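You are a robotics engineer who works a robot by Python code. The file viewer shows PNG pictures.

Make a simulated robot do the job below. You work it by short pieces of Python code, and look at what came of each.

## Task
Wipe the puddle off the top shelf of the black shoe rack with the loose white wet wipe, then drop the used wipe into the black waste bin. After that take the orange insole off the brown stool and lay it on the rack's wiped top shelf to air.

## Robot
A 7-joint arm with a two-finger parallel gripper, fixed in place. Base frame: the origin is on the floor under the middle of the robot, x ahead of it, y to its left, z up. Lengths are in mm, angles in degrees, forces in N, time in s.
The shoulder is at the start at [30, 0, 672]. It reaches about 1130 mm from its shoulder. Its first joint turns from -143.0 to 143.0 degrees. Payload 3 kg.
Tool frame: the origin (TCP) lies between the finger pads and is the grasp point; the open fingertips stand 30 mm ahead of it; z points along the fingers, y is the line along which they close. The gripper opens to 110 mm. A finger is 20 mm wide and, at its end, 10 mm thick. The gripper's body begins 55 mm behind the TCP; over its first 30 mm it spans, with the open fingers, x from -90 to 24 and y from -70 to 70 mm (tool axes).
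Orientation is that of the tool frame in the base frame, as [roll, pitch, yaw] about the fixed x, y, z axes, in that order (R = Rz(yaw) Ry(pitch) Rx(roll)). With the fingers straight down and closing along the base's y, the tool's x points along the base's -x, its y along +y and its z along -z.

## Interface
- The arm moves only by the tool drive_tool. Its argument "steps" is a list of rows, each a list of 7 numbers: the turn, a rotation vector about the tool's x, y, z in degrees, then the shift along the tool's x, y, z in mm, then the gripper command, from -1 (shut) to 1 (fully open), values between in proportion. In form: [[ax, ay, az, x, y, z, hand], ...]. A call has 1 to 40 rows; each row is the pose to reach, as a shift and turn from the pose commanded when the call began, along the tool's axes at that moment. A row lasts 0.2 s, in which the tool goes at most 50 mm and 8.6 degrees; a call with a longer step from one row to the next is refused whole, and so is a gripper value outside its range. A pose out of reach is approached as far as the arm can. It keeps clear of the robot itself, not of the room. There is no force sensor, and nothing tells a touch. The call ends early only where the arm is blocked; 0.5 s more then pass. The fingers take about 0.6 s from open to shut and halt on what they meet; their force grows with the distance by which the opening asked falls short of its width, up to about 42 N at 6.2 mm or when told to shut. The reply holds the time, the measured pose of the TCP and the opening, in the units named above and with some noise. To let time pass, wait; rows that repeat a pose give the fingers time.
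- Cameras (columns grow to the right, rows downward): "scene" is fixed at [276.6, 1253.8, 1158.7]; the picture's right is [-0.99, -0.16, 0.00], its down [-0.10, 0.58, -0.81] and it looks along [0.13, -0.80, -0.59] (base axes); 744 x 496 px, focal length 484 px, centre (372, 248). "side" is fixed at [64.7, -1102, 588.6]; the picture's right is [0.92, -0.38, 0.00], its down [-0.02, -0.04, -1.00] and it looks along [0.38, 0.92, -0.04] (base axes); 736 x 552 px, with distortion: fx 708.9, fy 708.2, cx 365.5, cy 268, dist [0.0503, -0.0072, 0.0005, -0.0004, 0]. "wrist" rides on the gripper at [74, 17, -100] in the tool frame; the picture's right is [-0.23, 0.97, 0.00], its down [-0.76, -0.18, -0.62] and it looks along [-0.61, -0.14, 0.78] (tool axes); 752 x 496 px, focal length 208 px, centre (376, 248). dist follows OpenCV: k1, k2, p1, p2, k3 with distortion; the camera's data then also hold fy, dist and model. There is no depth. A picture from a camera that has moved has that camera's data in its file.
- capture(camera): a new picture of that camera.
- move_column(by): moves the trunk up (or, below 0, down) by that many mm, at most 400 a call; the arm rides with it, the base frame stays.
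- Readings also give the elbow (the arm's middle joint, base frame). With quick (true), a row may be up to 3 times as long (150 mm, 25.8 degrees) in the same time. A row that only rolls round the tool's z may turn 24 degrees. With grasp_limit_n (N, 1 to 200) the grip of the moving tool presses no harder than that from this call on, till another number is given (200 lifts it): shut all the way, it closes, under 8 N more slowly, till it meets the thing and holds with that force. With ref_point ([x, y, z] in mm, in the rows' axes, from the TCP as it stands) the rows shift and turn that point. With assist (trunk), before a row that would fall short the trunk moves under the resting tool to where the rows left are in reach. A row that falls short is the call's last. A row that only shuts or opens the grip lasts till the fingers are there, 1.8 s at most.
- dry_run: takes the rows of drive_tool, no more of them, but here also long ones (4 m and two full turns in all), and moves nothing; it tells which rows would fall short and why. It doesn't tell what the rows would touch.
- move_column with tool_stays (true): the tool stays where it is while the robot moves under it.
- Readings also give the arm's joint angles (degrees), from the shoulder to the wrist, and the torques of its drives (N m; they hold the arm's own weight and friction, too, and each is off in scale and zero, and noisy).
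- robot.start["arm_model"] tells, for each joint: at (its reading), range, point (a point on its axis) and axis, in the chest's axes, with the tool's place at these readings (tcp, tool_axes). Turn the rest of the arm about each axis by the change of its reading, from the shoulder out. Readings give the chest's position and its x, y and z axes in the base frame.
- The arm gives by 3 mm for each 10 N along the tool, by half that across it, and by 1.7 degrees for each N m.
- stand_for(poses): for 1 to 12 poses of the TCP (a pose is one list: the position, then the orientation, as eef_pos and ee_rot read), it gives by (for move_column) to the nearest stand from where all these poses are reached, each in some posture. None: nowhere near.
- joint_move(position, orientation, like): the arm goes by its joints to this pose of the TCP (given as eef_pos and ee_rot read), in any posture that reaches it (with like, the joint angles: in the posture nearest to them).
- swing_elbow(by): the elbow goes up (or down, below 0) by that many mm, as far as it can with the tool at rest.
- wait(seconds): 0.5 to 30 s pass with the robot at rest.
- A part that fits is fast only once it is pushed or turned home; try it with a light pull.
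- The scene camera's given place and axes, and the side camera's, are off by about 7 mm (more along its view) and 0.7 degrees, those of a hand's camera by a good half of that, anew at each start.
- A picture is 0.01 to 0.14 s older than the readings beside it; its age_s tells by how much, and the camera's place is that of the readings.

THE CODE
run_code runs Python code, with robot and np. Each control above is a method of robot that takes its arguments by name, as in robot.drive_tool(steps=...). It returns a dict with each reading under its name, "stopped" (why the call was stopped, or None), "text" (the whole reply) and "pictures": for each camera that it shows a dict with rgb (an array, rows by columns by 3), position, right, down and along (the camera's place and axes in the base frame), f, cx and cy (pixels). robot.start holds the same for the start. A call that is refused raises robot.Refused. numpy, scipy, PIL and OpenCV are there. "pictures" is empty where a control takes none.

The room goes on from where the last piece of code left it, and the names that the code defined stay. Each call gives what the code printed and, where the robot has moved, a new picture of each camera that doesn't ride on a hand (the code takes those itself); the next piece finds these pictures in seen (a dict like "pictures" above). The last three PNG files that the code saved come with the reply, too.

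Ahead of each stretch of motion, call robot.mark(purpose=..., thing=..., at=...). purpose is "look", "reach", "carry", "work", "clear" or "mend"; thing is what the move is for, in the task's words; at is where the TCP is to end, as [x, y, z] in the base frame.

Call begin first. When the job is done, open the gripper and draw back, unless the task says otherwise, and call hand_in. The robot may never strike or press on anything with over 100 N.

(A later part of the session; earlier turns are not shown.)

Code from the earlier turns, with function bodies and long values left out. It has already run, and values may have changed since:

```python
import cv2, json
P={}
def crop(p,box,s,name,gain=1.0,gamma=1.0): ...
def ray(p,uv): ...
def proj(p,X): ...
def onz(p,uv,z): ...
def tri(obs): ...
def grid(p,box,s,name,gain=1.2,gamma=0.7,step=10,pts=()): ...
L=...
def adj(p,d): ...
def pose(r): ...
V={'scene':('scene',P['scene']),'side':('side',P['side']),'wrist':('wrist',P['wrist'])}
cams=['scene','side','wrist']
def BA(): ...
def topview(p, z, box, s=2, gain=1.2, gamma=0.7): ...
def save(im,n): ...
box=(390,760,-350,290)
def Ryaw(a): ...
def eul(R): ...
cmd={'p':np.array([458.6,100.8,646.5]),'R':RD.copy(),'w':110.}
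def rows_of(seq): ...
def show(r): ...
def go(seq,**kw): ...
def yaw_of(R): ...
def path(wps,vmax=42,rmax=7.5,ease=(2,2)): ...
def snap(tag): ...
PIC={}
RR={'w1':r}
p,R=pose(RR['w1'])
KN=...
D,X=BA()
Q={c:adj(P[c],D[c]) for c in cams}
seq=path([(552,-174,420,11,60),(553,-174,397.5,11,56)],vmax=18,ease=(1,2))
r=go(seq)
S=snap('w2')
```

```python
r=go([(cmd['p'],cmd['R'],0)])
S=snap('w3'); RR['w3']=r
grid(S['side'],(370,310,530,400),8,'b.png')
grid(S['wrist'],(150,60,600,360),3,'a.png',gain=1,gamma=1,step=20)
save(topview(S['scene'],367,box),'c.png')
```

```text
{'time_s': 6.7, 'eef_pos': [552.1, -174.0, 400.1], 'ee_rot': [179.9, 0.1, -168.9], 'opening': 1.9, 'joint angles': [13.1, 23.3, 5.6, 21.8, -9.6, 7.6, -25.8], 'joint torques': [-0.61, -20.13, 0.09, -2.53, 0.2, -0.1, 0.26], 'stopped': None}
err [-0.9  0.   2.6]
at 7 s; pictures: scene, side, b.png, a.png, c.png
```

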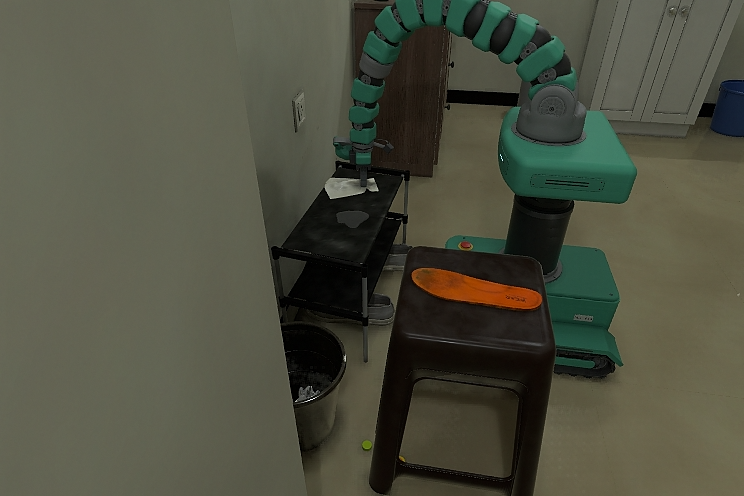

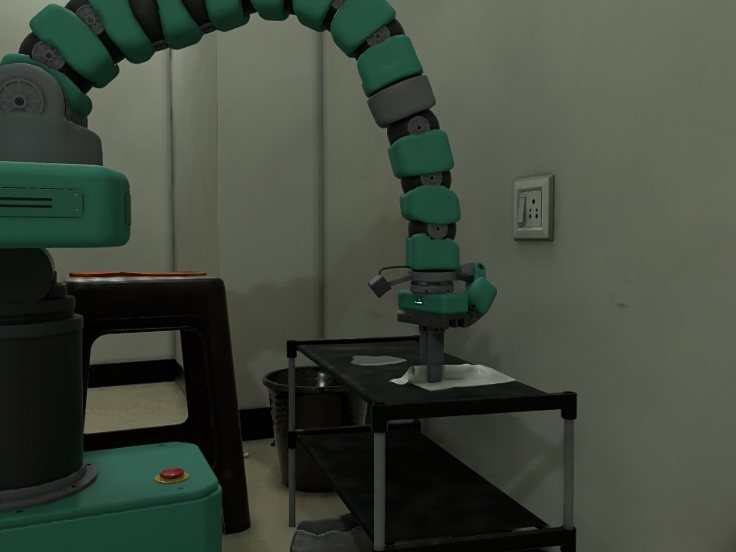

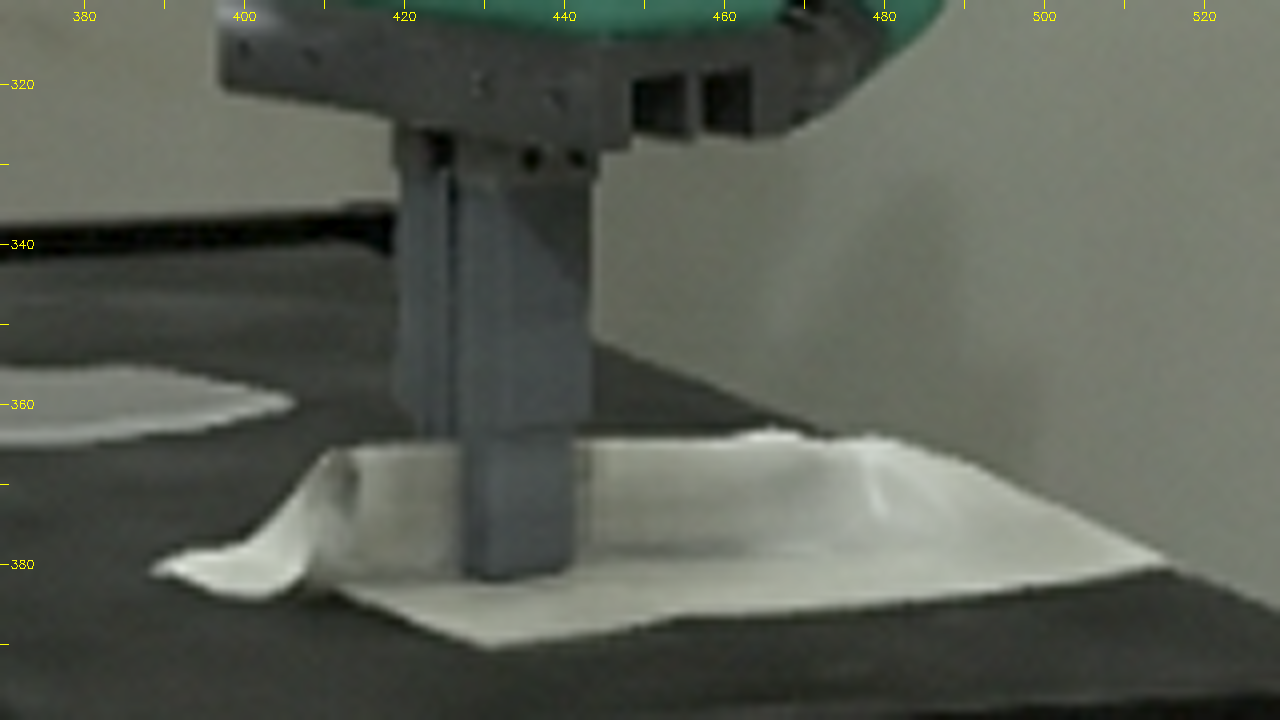

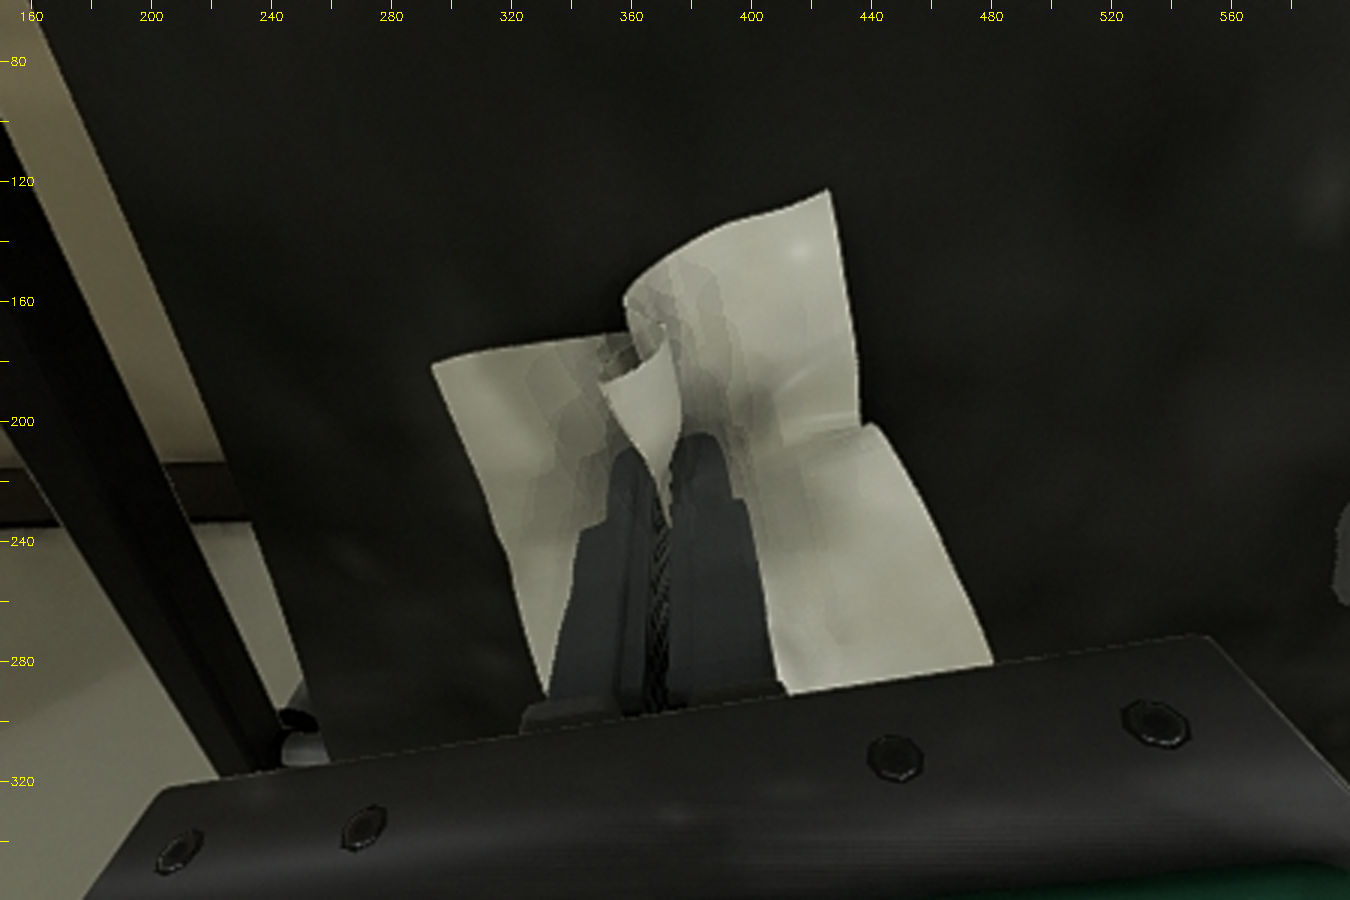

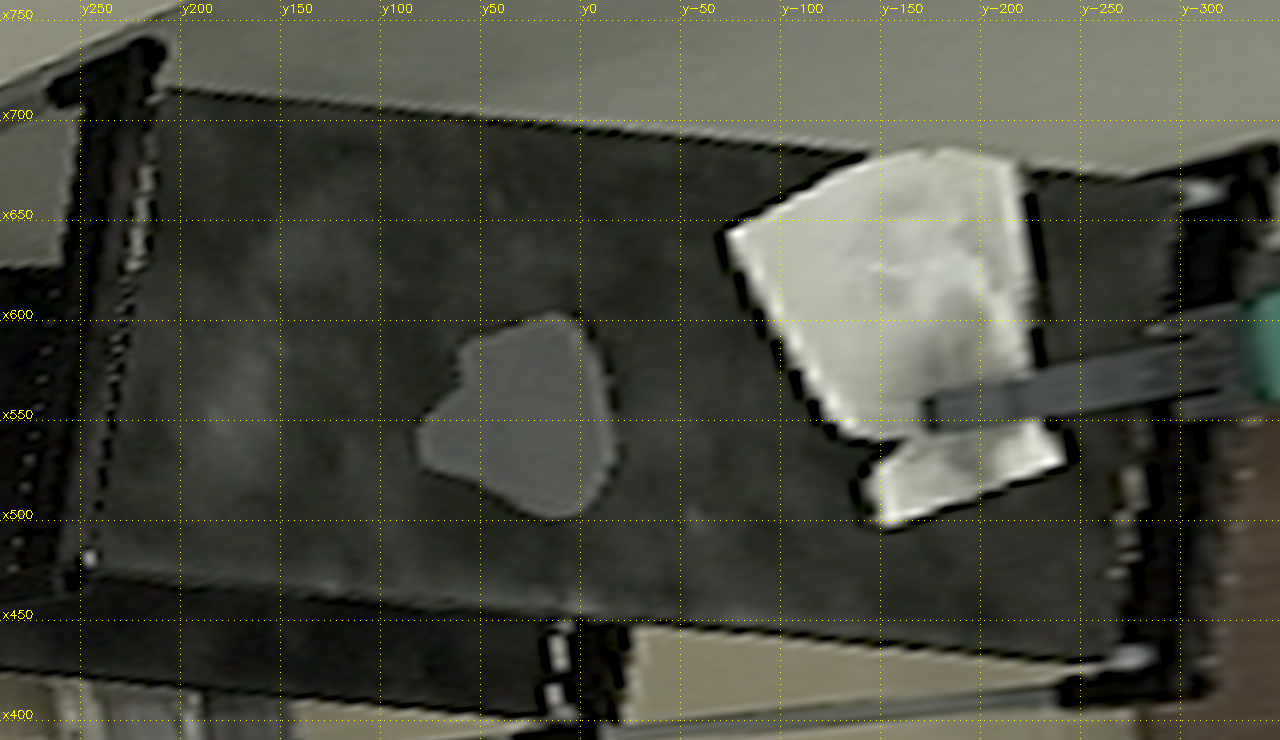

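```python
robot.mark(purpose='work',thing='puddle on the top shelf, with the white wet wipe',at=[530,135,399])
seq=path([(530,-90,397.5,9,0),(524,-20,396.8,6,0),(526,60,396.8,6,0),(530,135,396.8,6,0)],vmax=20,ease=(2,2))
print(len(seq))
r=go(seq)
S=snap('w4'); RR['w4']=r
grid(S['side'],(280,290,530,400),6,'b.png')
grid(S['wrist'],(0,0,752,400),2,'a.png',gain=1.3,gamma=.7,step=20)
save(topview(S['scene'],367,box),'c.png')
```

```text
18
{'time_s': 10.8, 'eef_pos': [530.0, 134.0, 400.1], 'ee_rot': [-179.9, -0.1, -174.1], 'opening': 1.9, 'joint angles': [-11.9, 22.5, -3.8, 24.2, 10.3, 5.3, 2.9], 'joint torques': [-0.95, -15.95, 0.71, 0.03, 0.26, 0.44, 0.32], 'stopped': None}
err [ 0.  -1.   3.3]
at 11 s; pictures: scene, side, b.png, a.png, c.png
```

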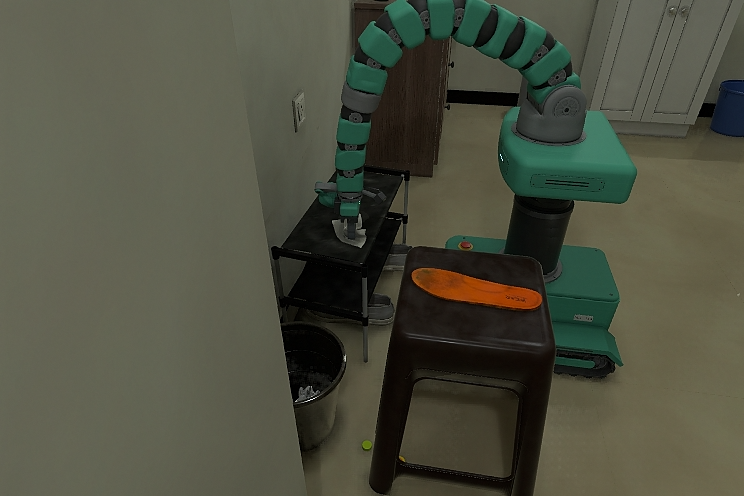

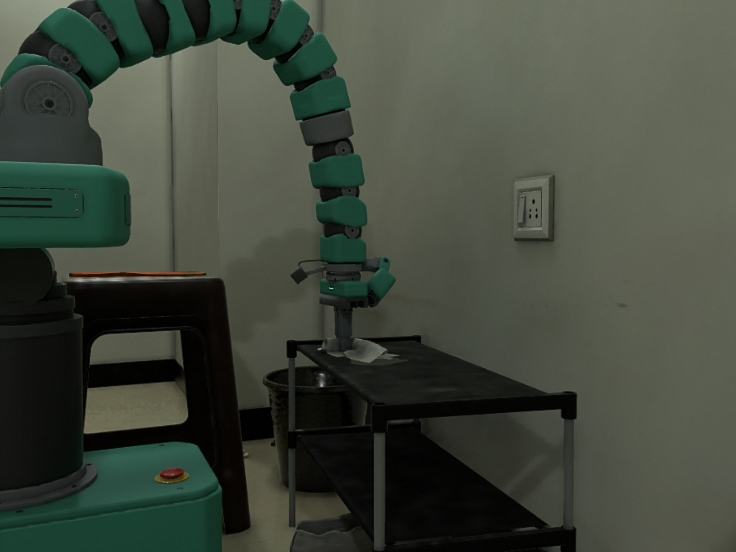

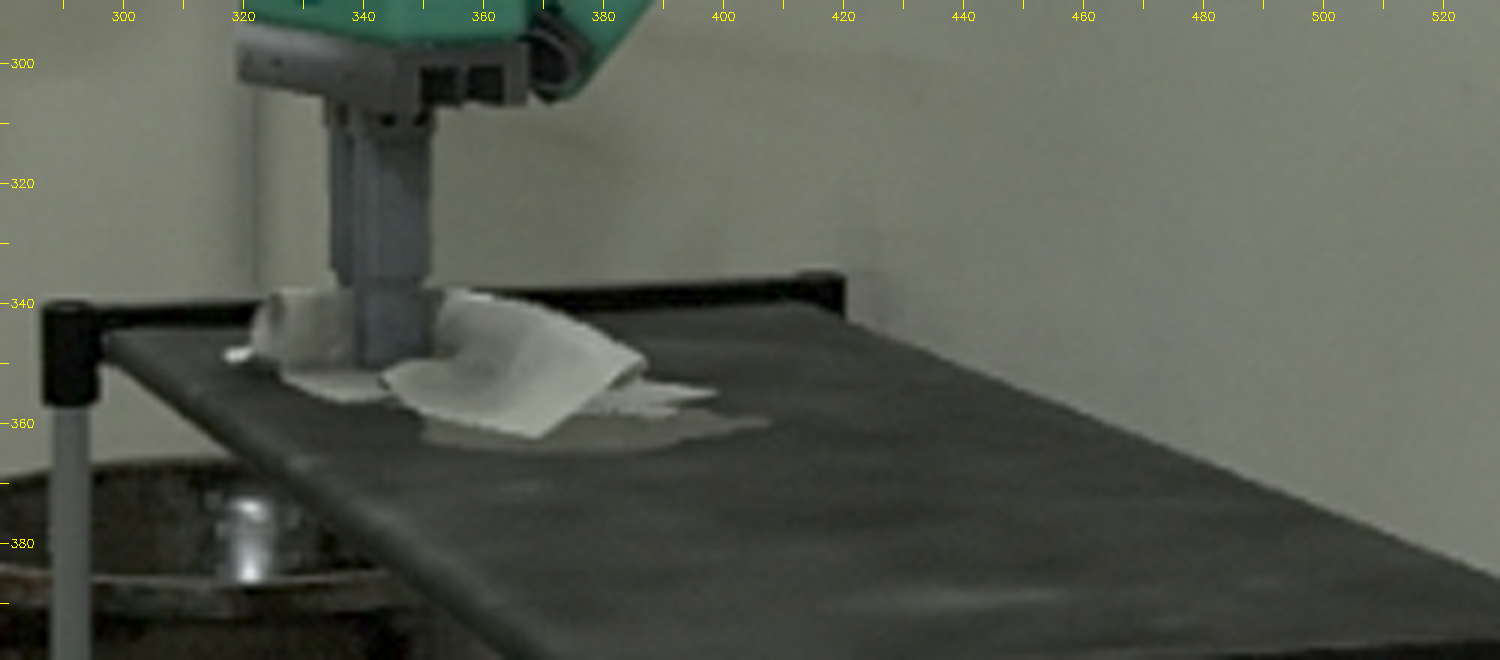

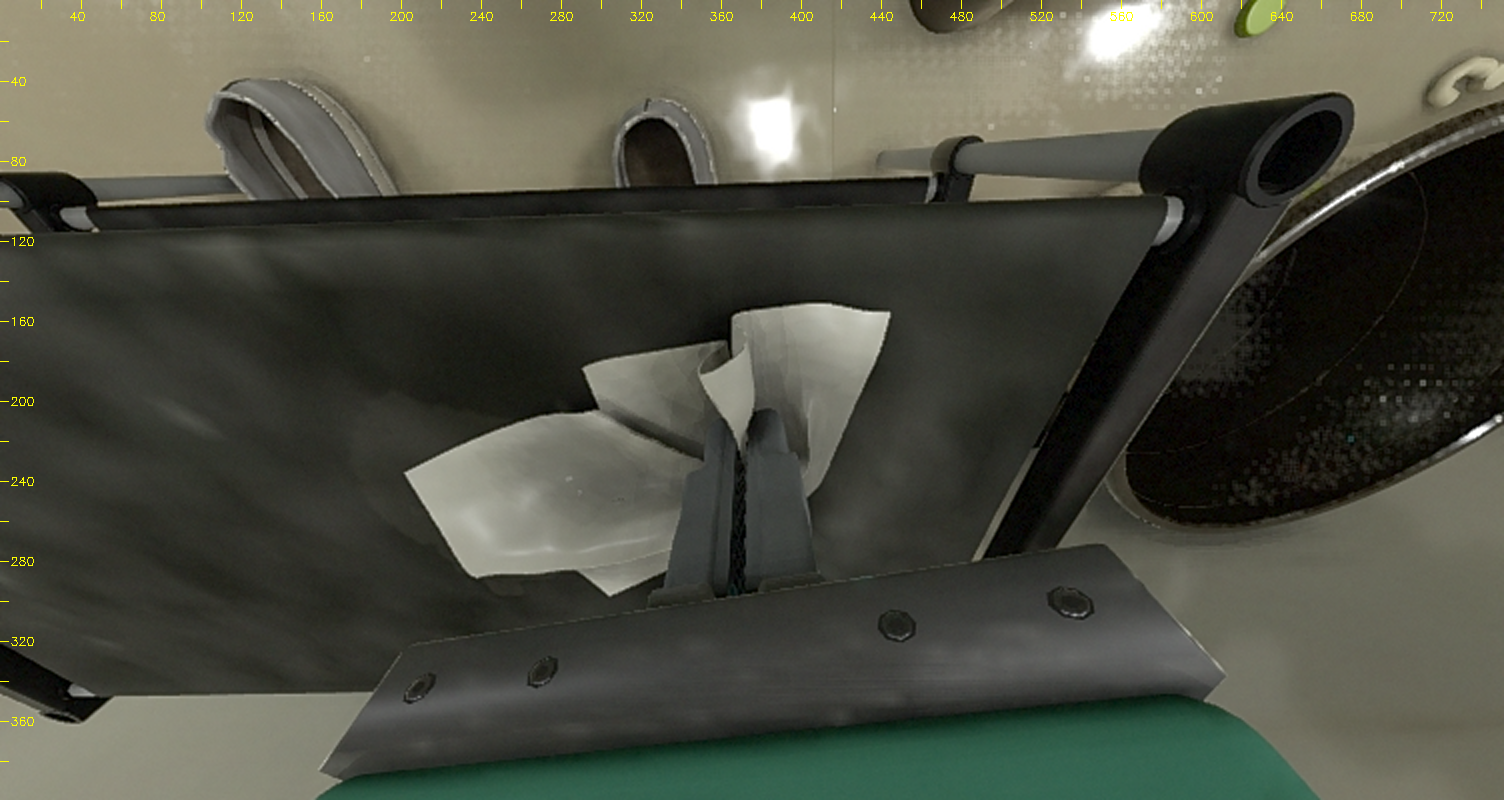

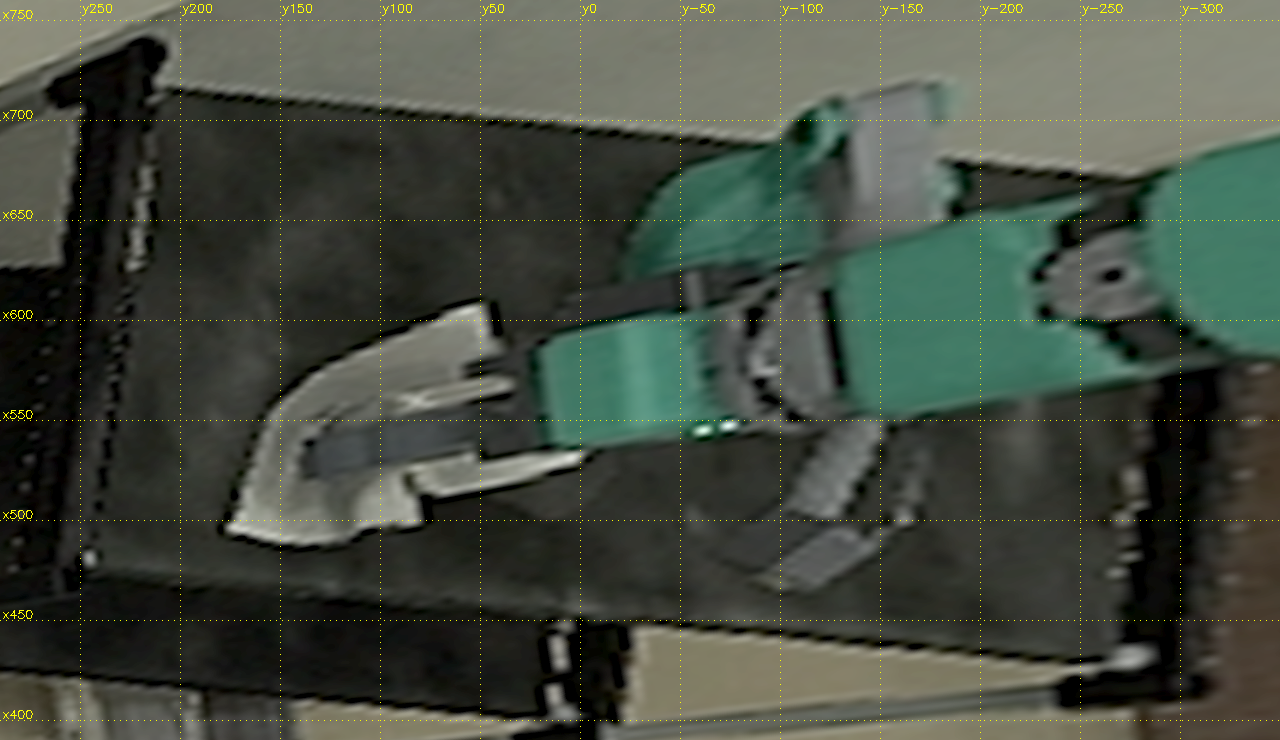

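```python
robot.mark(purpose='work',thing='puddle on the top shelf, with the white wet wipe',at=[560,-110,399])
seq=path([(552,128,396.8,6,0),(564,80,396.8,6,0),(566,0,396.8,6,0),(560,-110,396.8,6,0)],vmax=18,ease=(2,2))
print(len(seq))
r=go(seq)
S=snap('w5'); RR['w5']=r
grid(S['side'],(280,290,530,400),6,'b.png')
grid(S['wrist'],(0,0,752,400),2,'a.png',gain=1.3,gamma=.7,step=20)
save(np.vstack([topview(S['scene'],367,box,gain=2),topview(S['wrist'],367,box,gain=2)]),'c.png')
```

```text
17
{'time_s': 14.6, 'eef_pos': [560.5, -107.8, 398.6], 'ee_rot': [-180.0, -0.2, -174.0], 'opening': 1.9, 'joint angles': [9.2, 23.1, 2.5, 22.5, -5.0, 6.9, -15.3], 'joint torques': [0.73, -14.04, 1.13, 0.31, -0.03, -0.77, 0.32], 'stopped': None}
err [0.5 2.2 1.8]
at 15 s; pictures: scene, side, b.png, a.png, c.png
```

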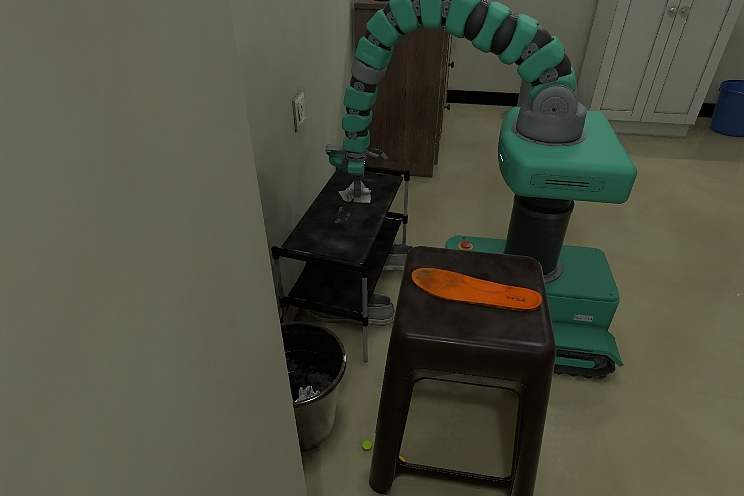

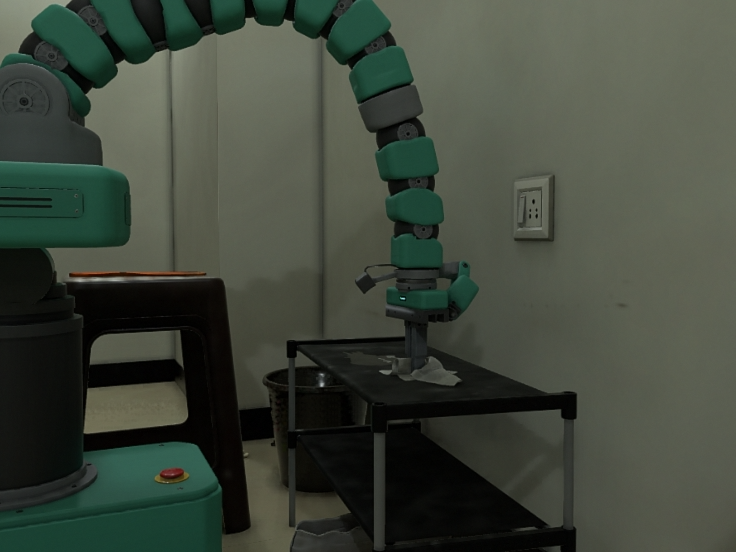

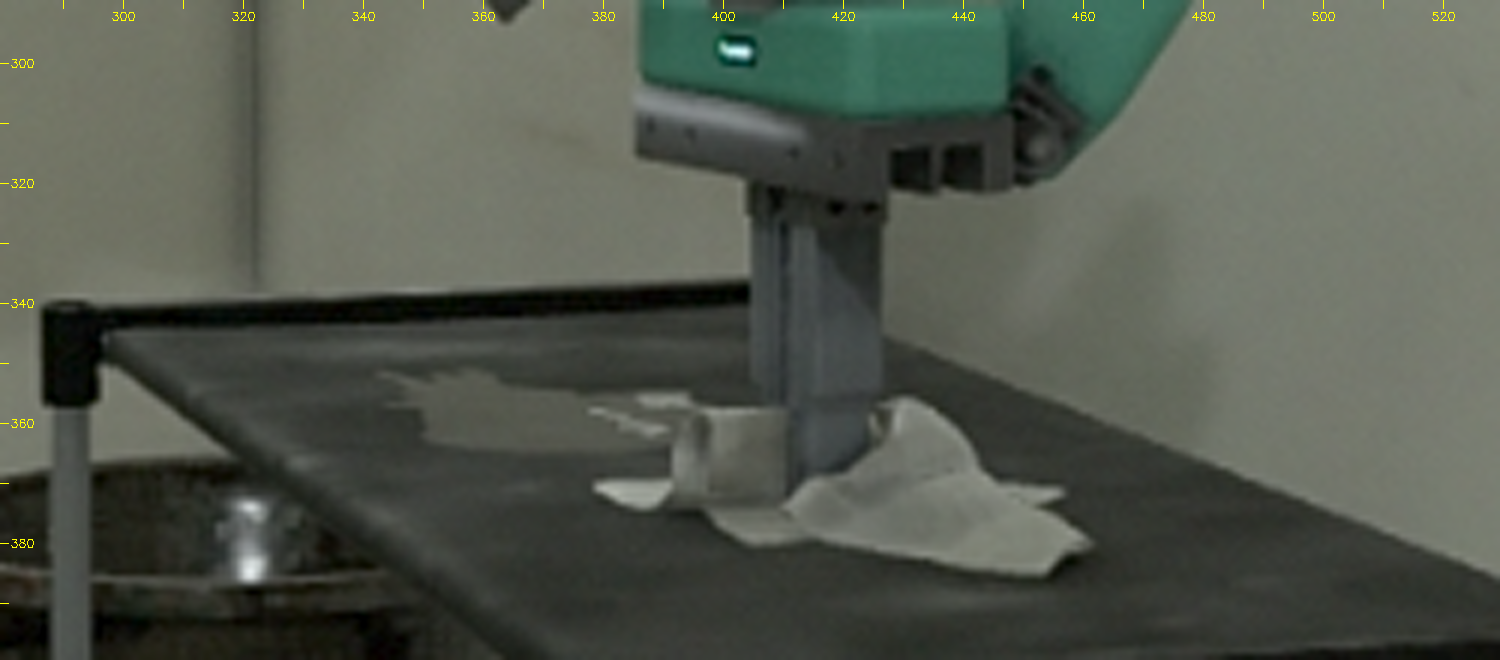

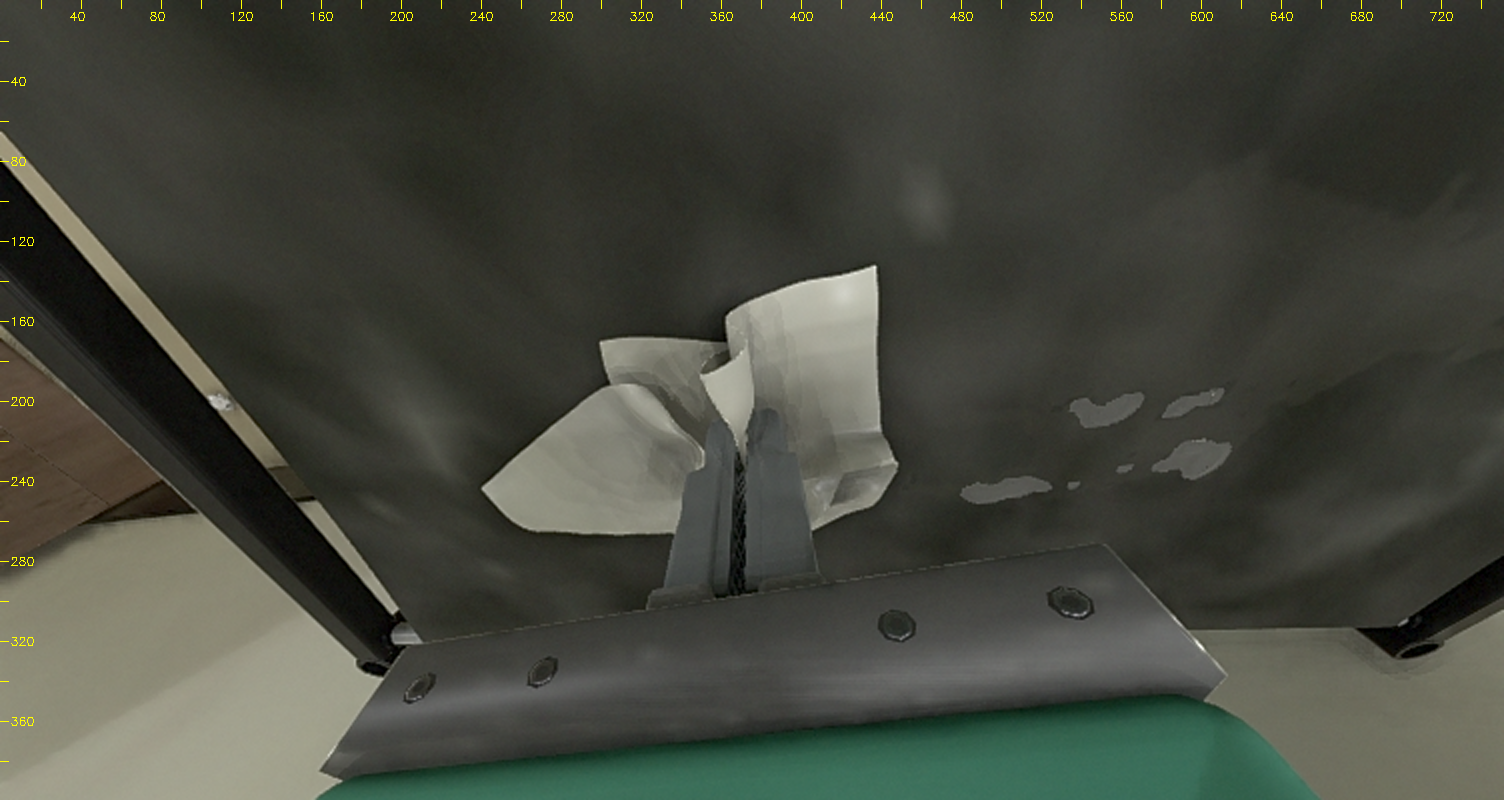

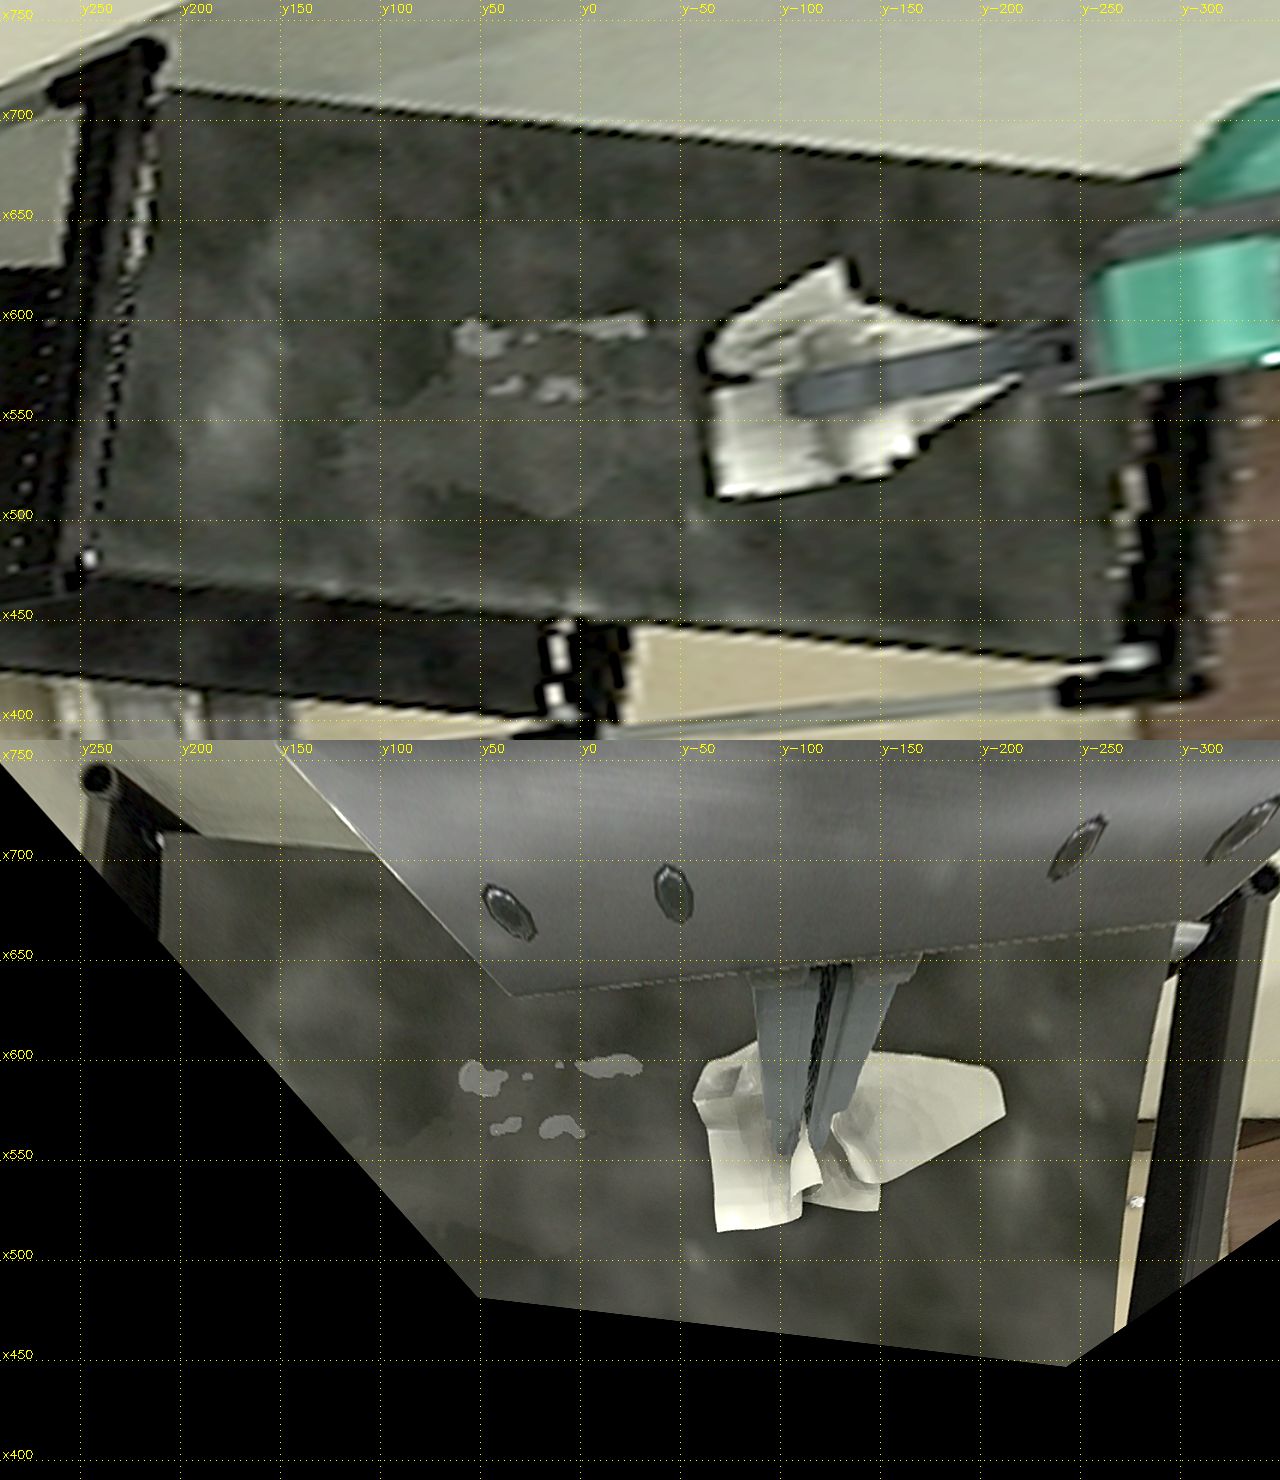

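```python
robot.mark(purpose='work',thing='puddle on the top shelf, with the white wet wipe',at=[604,150,399])
seq=path([(592,-92,397.3,6,0),(605,-50,397.3,6,0),(606,40,397.3,6,0),(604,150,397.3,6,0)],vmax=14,ease=(1,2))
print(len(seq))
r=go(seq)
S=snap('w6'); RR['w6']=r
grid(S['side'],(280,290,530,400),6,'b.png')
grid(S['wrist'],(0,0,752,400),2,'a.png',gain=1.3,gamma=.7,step=20)
save(np.vstack([topview(S['scene'],367,box,gain=2),topview(S['wrist'],367,box,gain=2)]),'c.png')
```

```text
22
{'time_s': 19.2, 'eef_pos': [605.2, 149.9, 400.0], 'ee_rot': [-179.8, -0.1, -174.0], 'opening': 1.9, 'joint angles': [-7.7, 24.8, -6.3, 18.5, 6.1, 10.5, 8.6], 'joint torques': [-1.08, -14.8, 1.14, 0.29, 0.43, -0.15, 0.25], 'stopped': None}
err [ 1.2 -0.1  2.7]
at 19 s; pictures: scene, side, b.png, a.png, c.png
```

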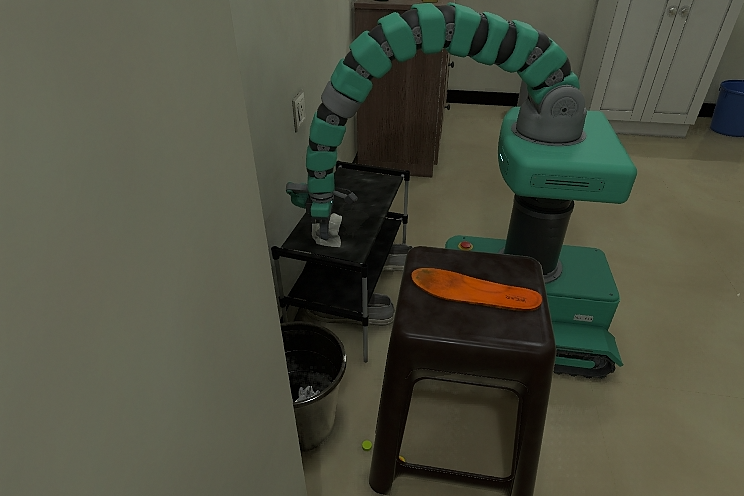

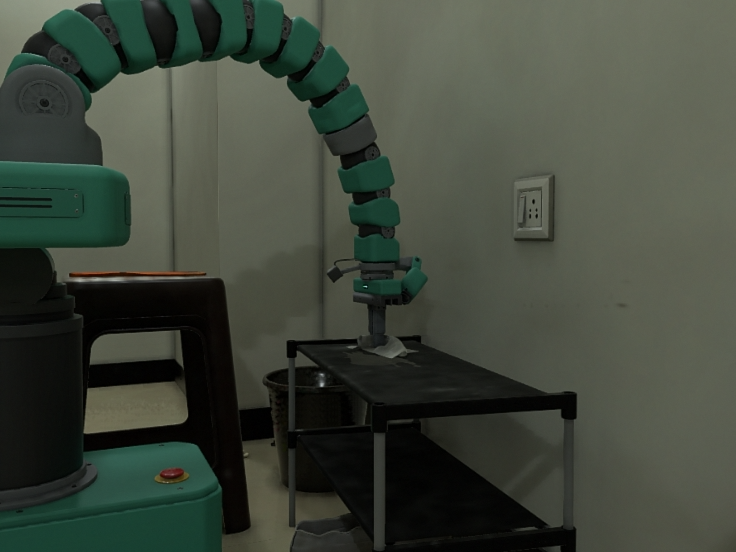

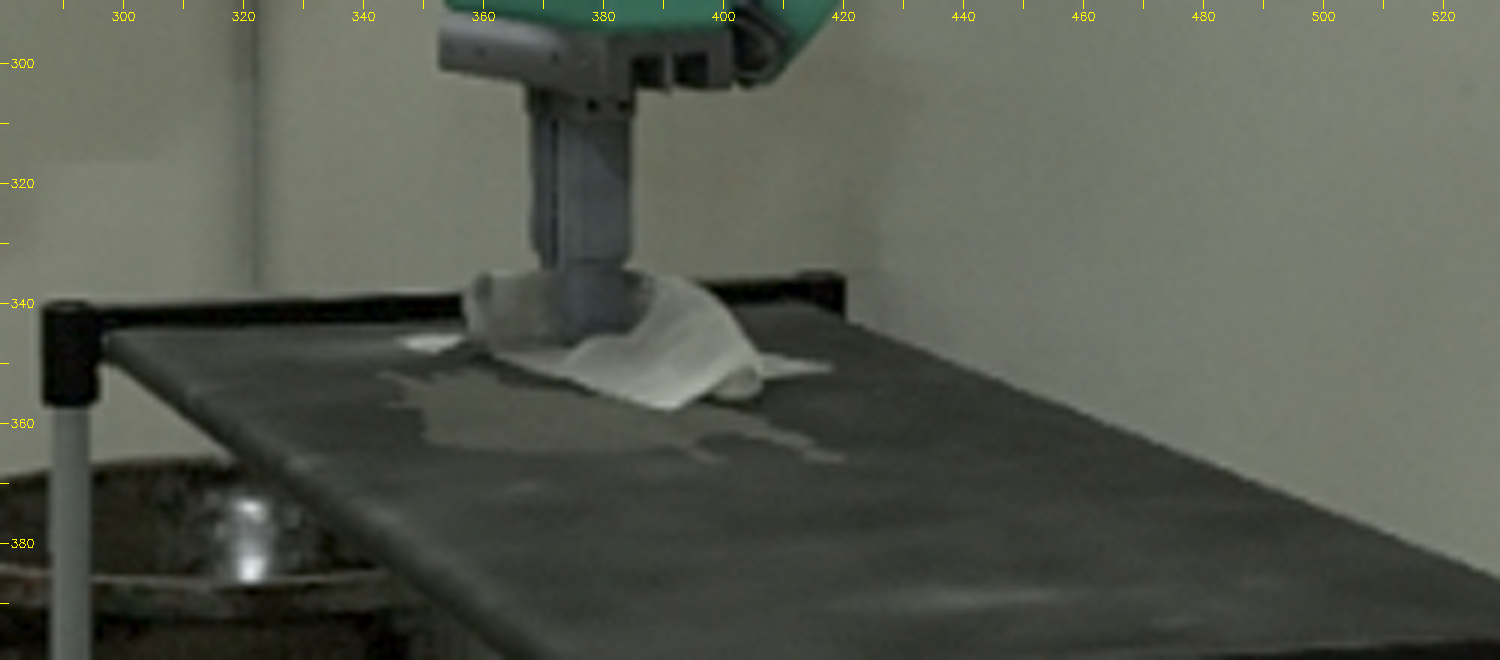

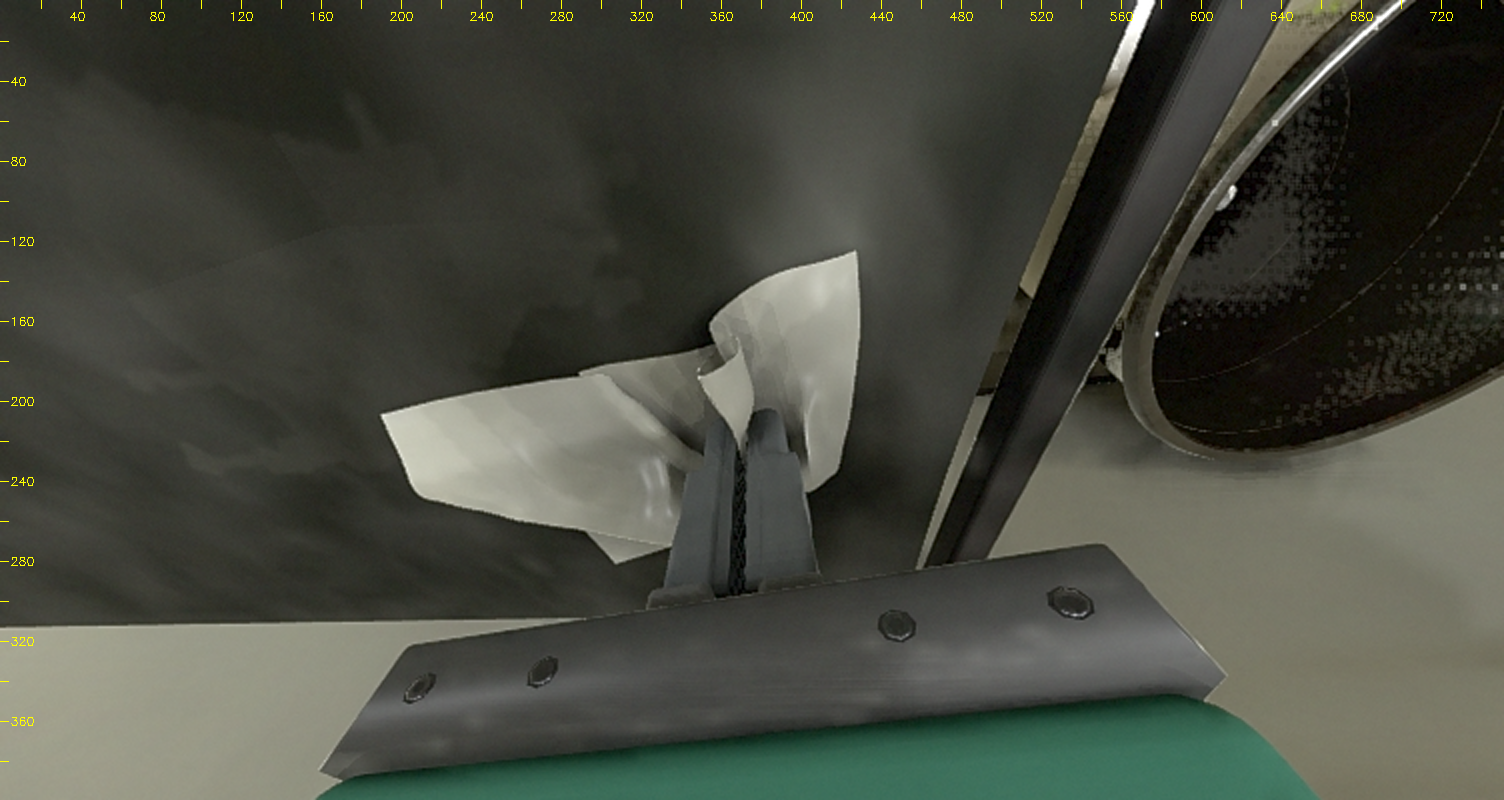

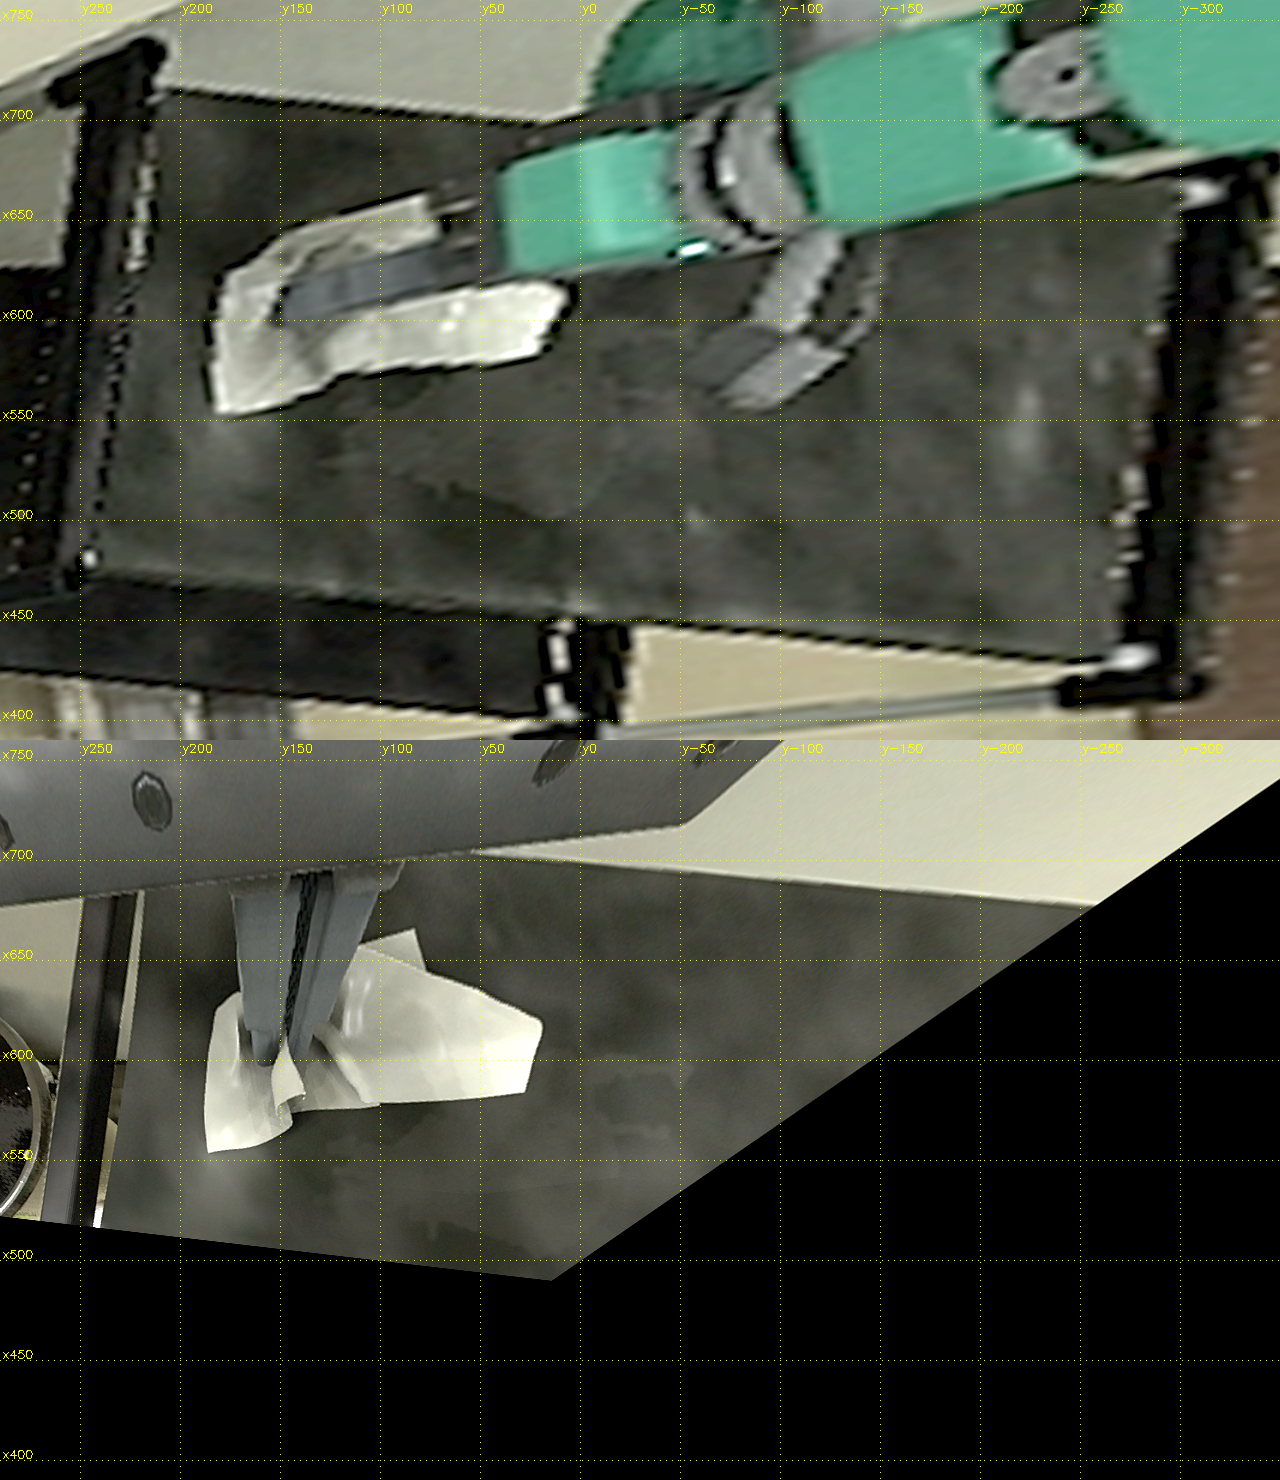

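```python
def avg(cam,n=6):
    ps=[robot.capture(camera=cam)['pictures'][cam] for _ in range(n)]
    q=dict(ps[-1]); q['rgb']=np.mean([p['rgb'] for p in ps],0); return q
for t in ['w3','w4','w5','w6']:
    im=PIC[t]['side']['rgb'].astype(float).mean(2)
    print(t,[round(float(im[b[1]:b[3],b[0]:b[2]].mean()),1) for b in [(353,360,360,363),(362,362,372,364),(374,362,384,364),(355,366,375,369),(335,356,343,360),(600,300,640,340)]])
ims=[]
for t in ['w3','w4','w5','w6']:
    im=PIC[t]['side']['rgb'][338:378,320:440].astype(np.float32)
    ims.append(cv2.resize(np.clip((im-20)*3.2,0,255),None,fx=8,fy=8,interpolation=cv2.INTER_CUBIC))
save(np.clip(np.vstack(ims),0,255).astype(np.uint8),'a.png')
```

```text
w3 [73.2, 75.8, 79.5, 26.6, 24.9, 85.6]
w4 [49.3, 52.5, 42.6, 25.3, 29.4, 86.0]
w5 [41.8, 43.0, 43.6, 26.8, 24.3, 85.2]
w6 [37.1, 38.6, 38.7, 26.4, 20.8, 85.3]
at 19 s; pictures: a.png
```

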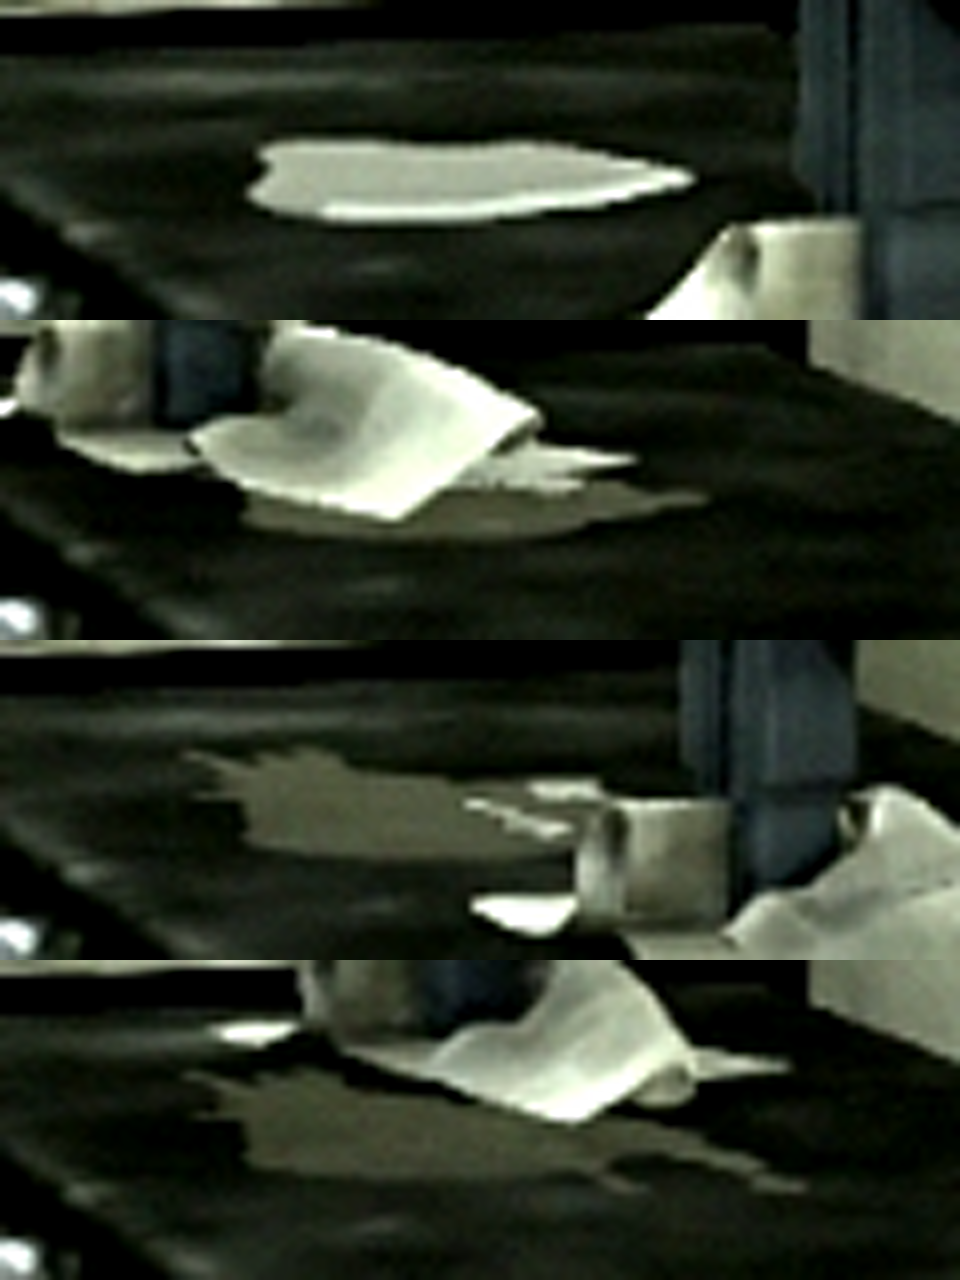

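```python
robot.mark(purpose='carry',thing='used wet wipe, to the black waste bin',at=[600,495,400])
seq=path([(602,152,450,7,0),(597,175,530,9,0),(592,230,580,12,0)],vmax=35,ease=(2,1))
print(len(seq))
r=go(seq)
S=snap('w7'); RR['w7']=r
grid(S['side'],(280,200,530,400),5,'b.png')
grid(S['wrist'],(0,0,752,400),2,'a.png',gain=1.3,gamma=.7,step=20)
save(np.vstack([topview(S['scene'],367,box,gain=2),topview(S['wrist'],367,box,gain=2)]),'c.png')
```

```text
8
{'time_s': 21.2, 'eef_pos': [593.6, 230.5, 579.2], 'ee_rot': [-180.0, -0.3, -168.2], 'opening': 1.9, 'joint angles': [-14.8, 18.2, -7.1, 19.0, 10.7, 16.5, 7.6], 'joint torques': [-0.72, -21.19, 2.28, -3.69, 0.18, 0.1, 0.27], 'stopped': None}
err [ 1.6  0.5 -0.8]
at 23 s; pictures: scene, side, b.png, a.png, c.png
```

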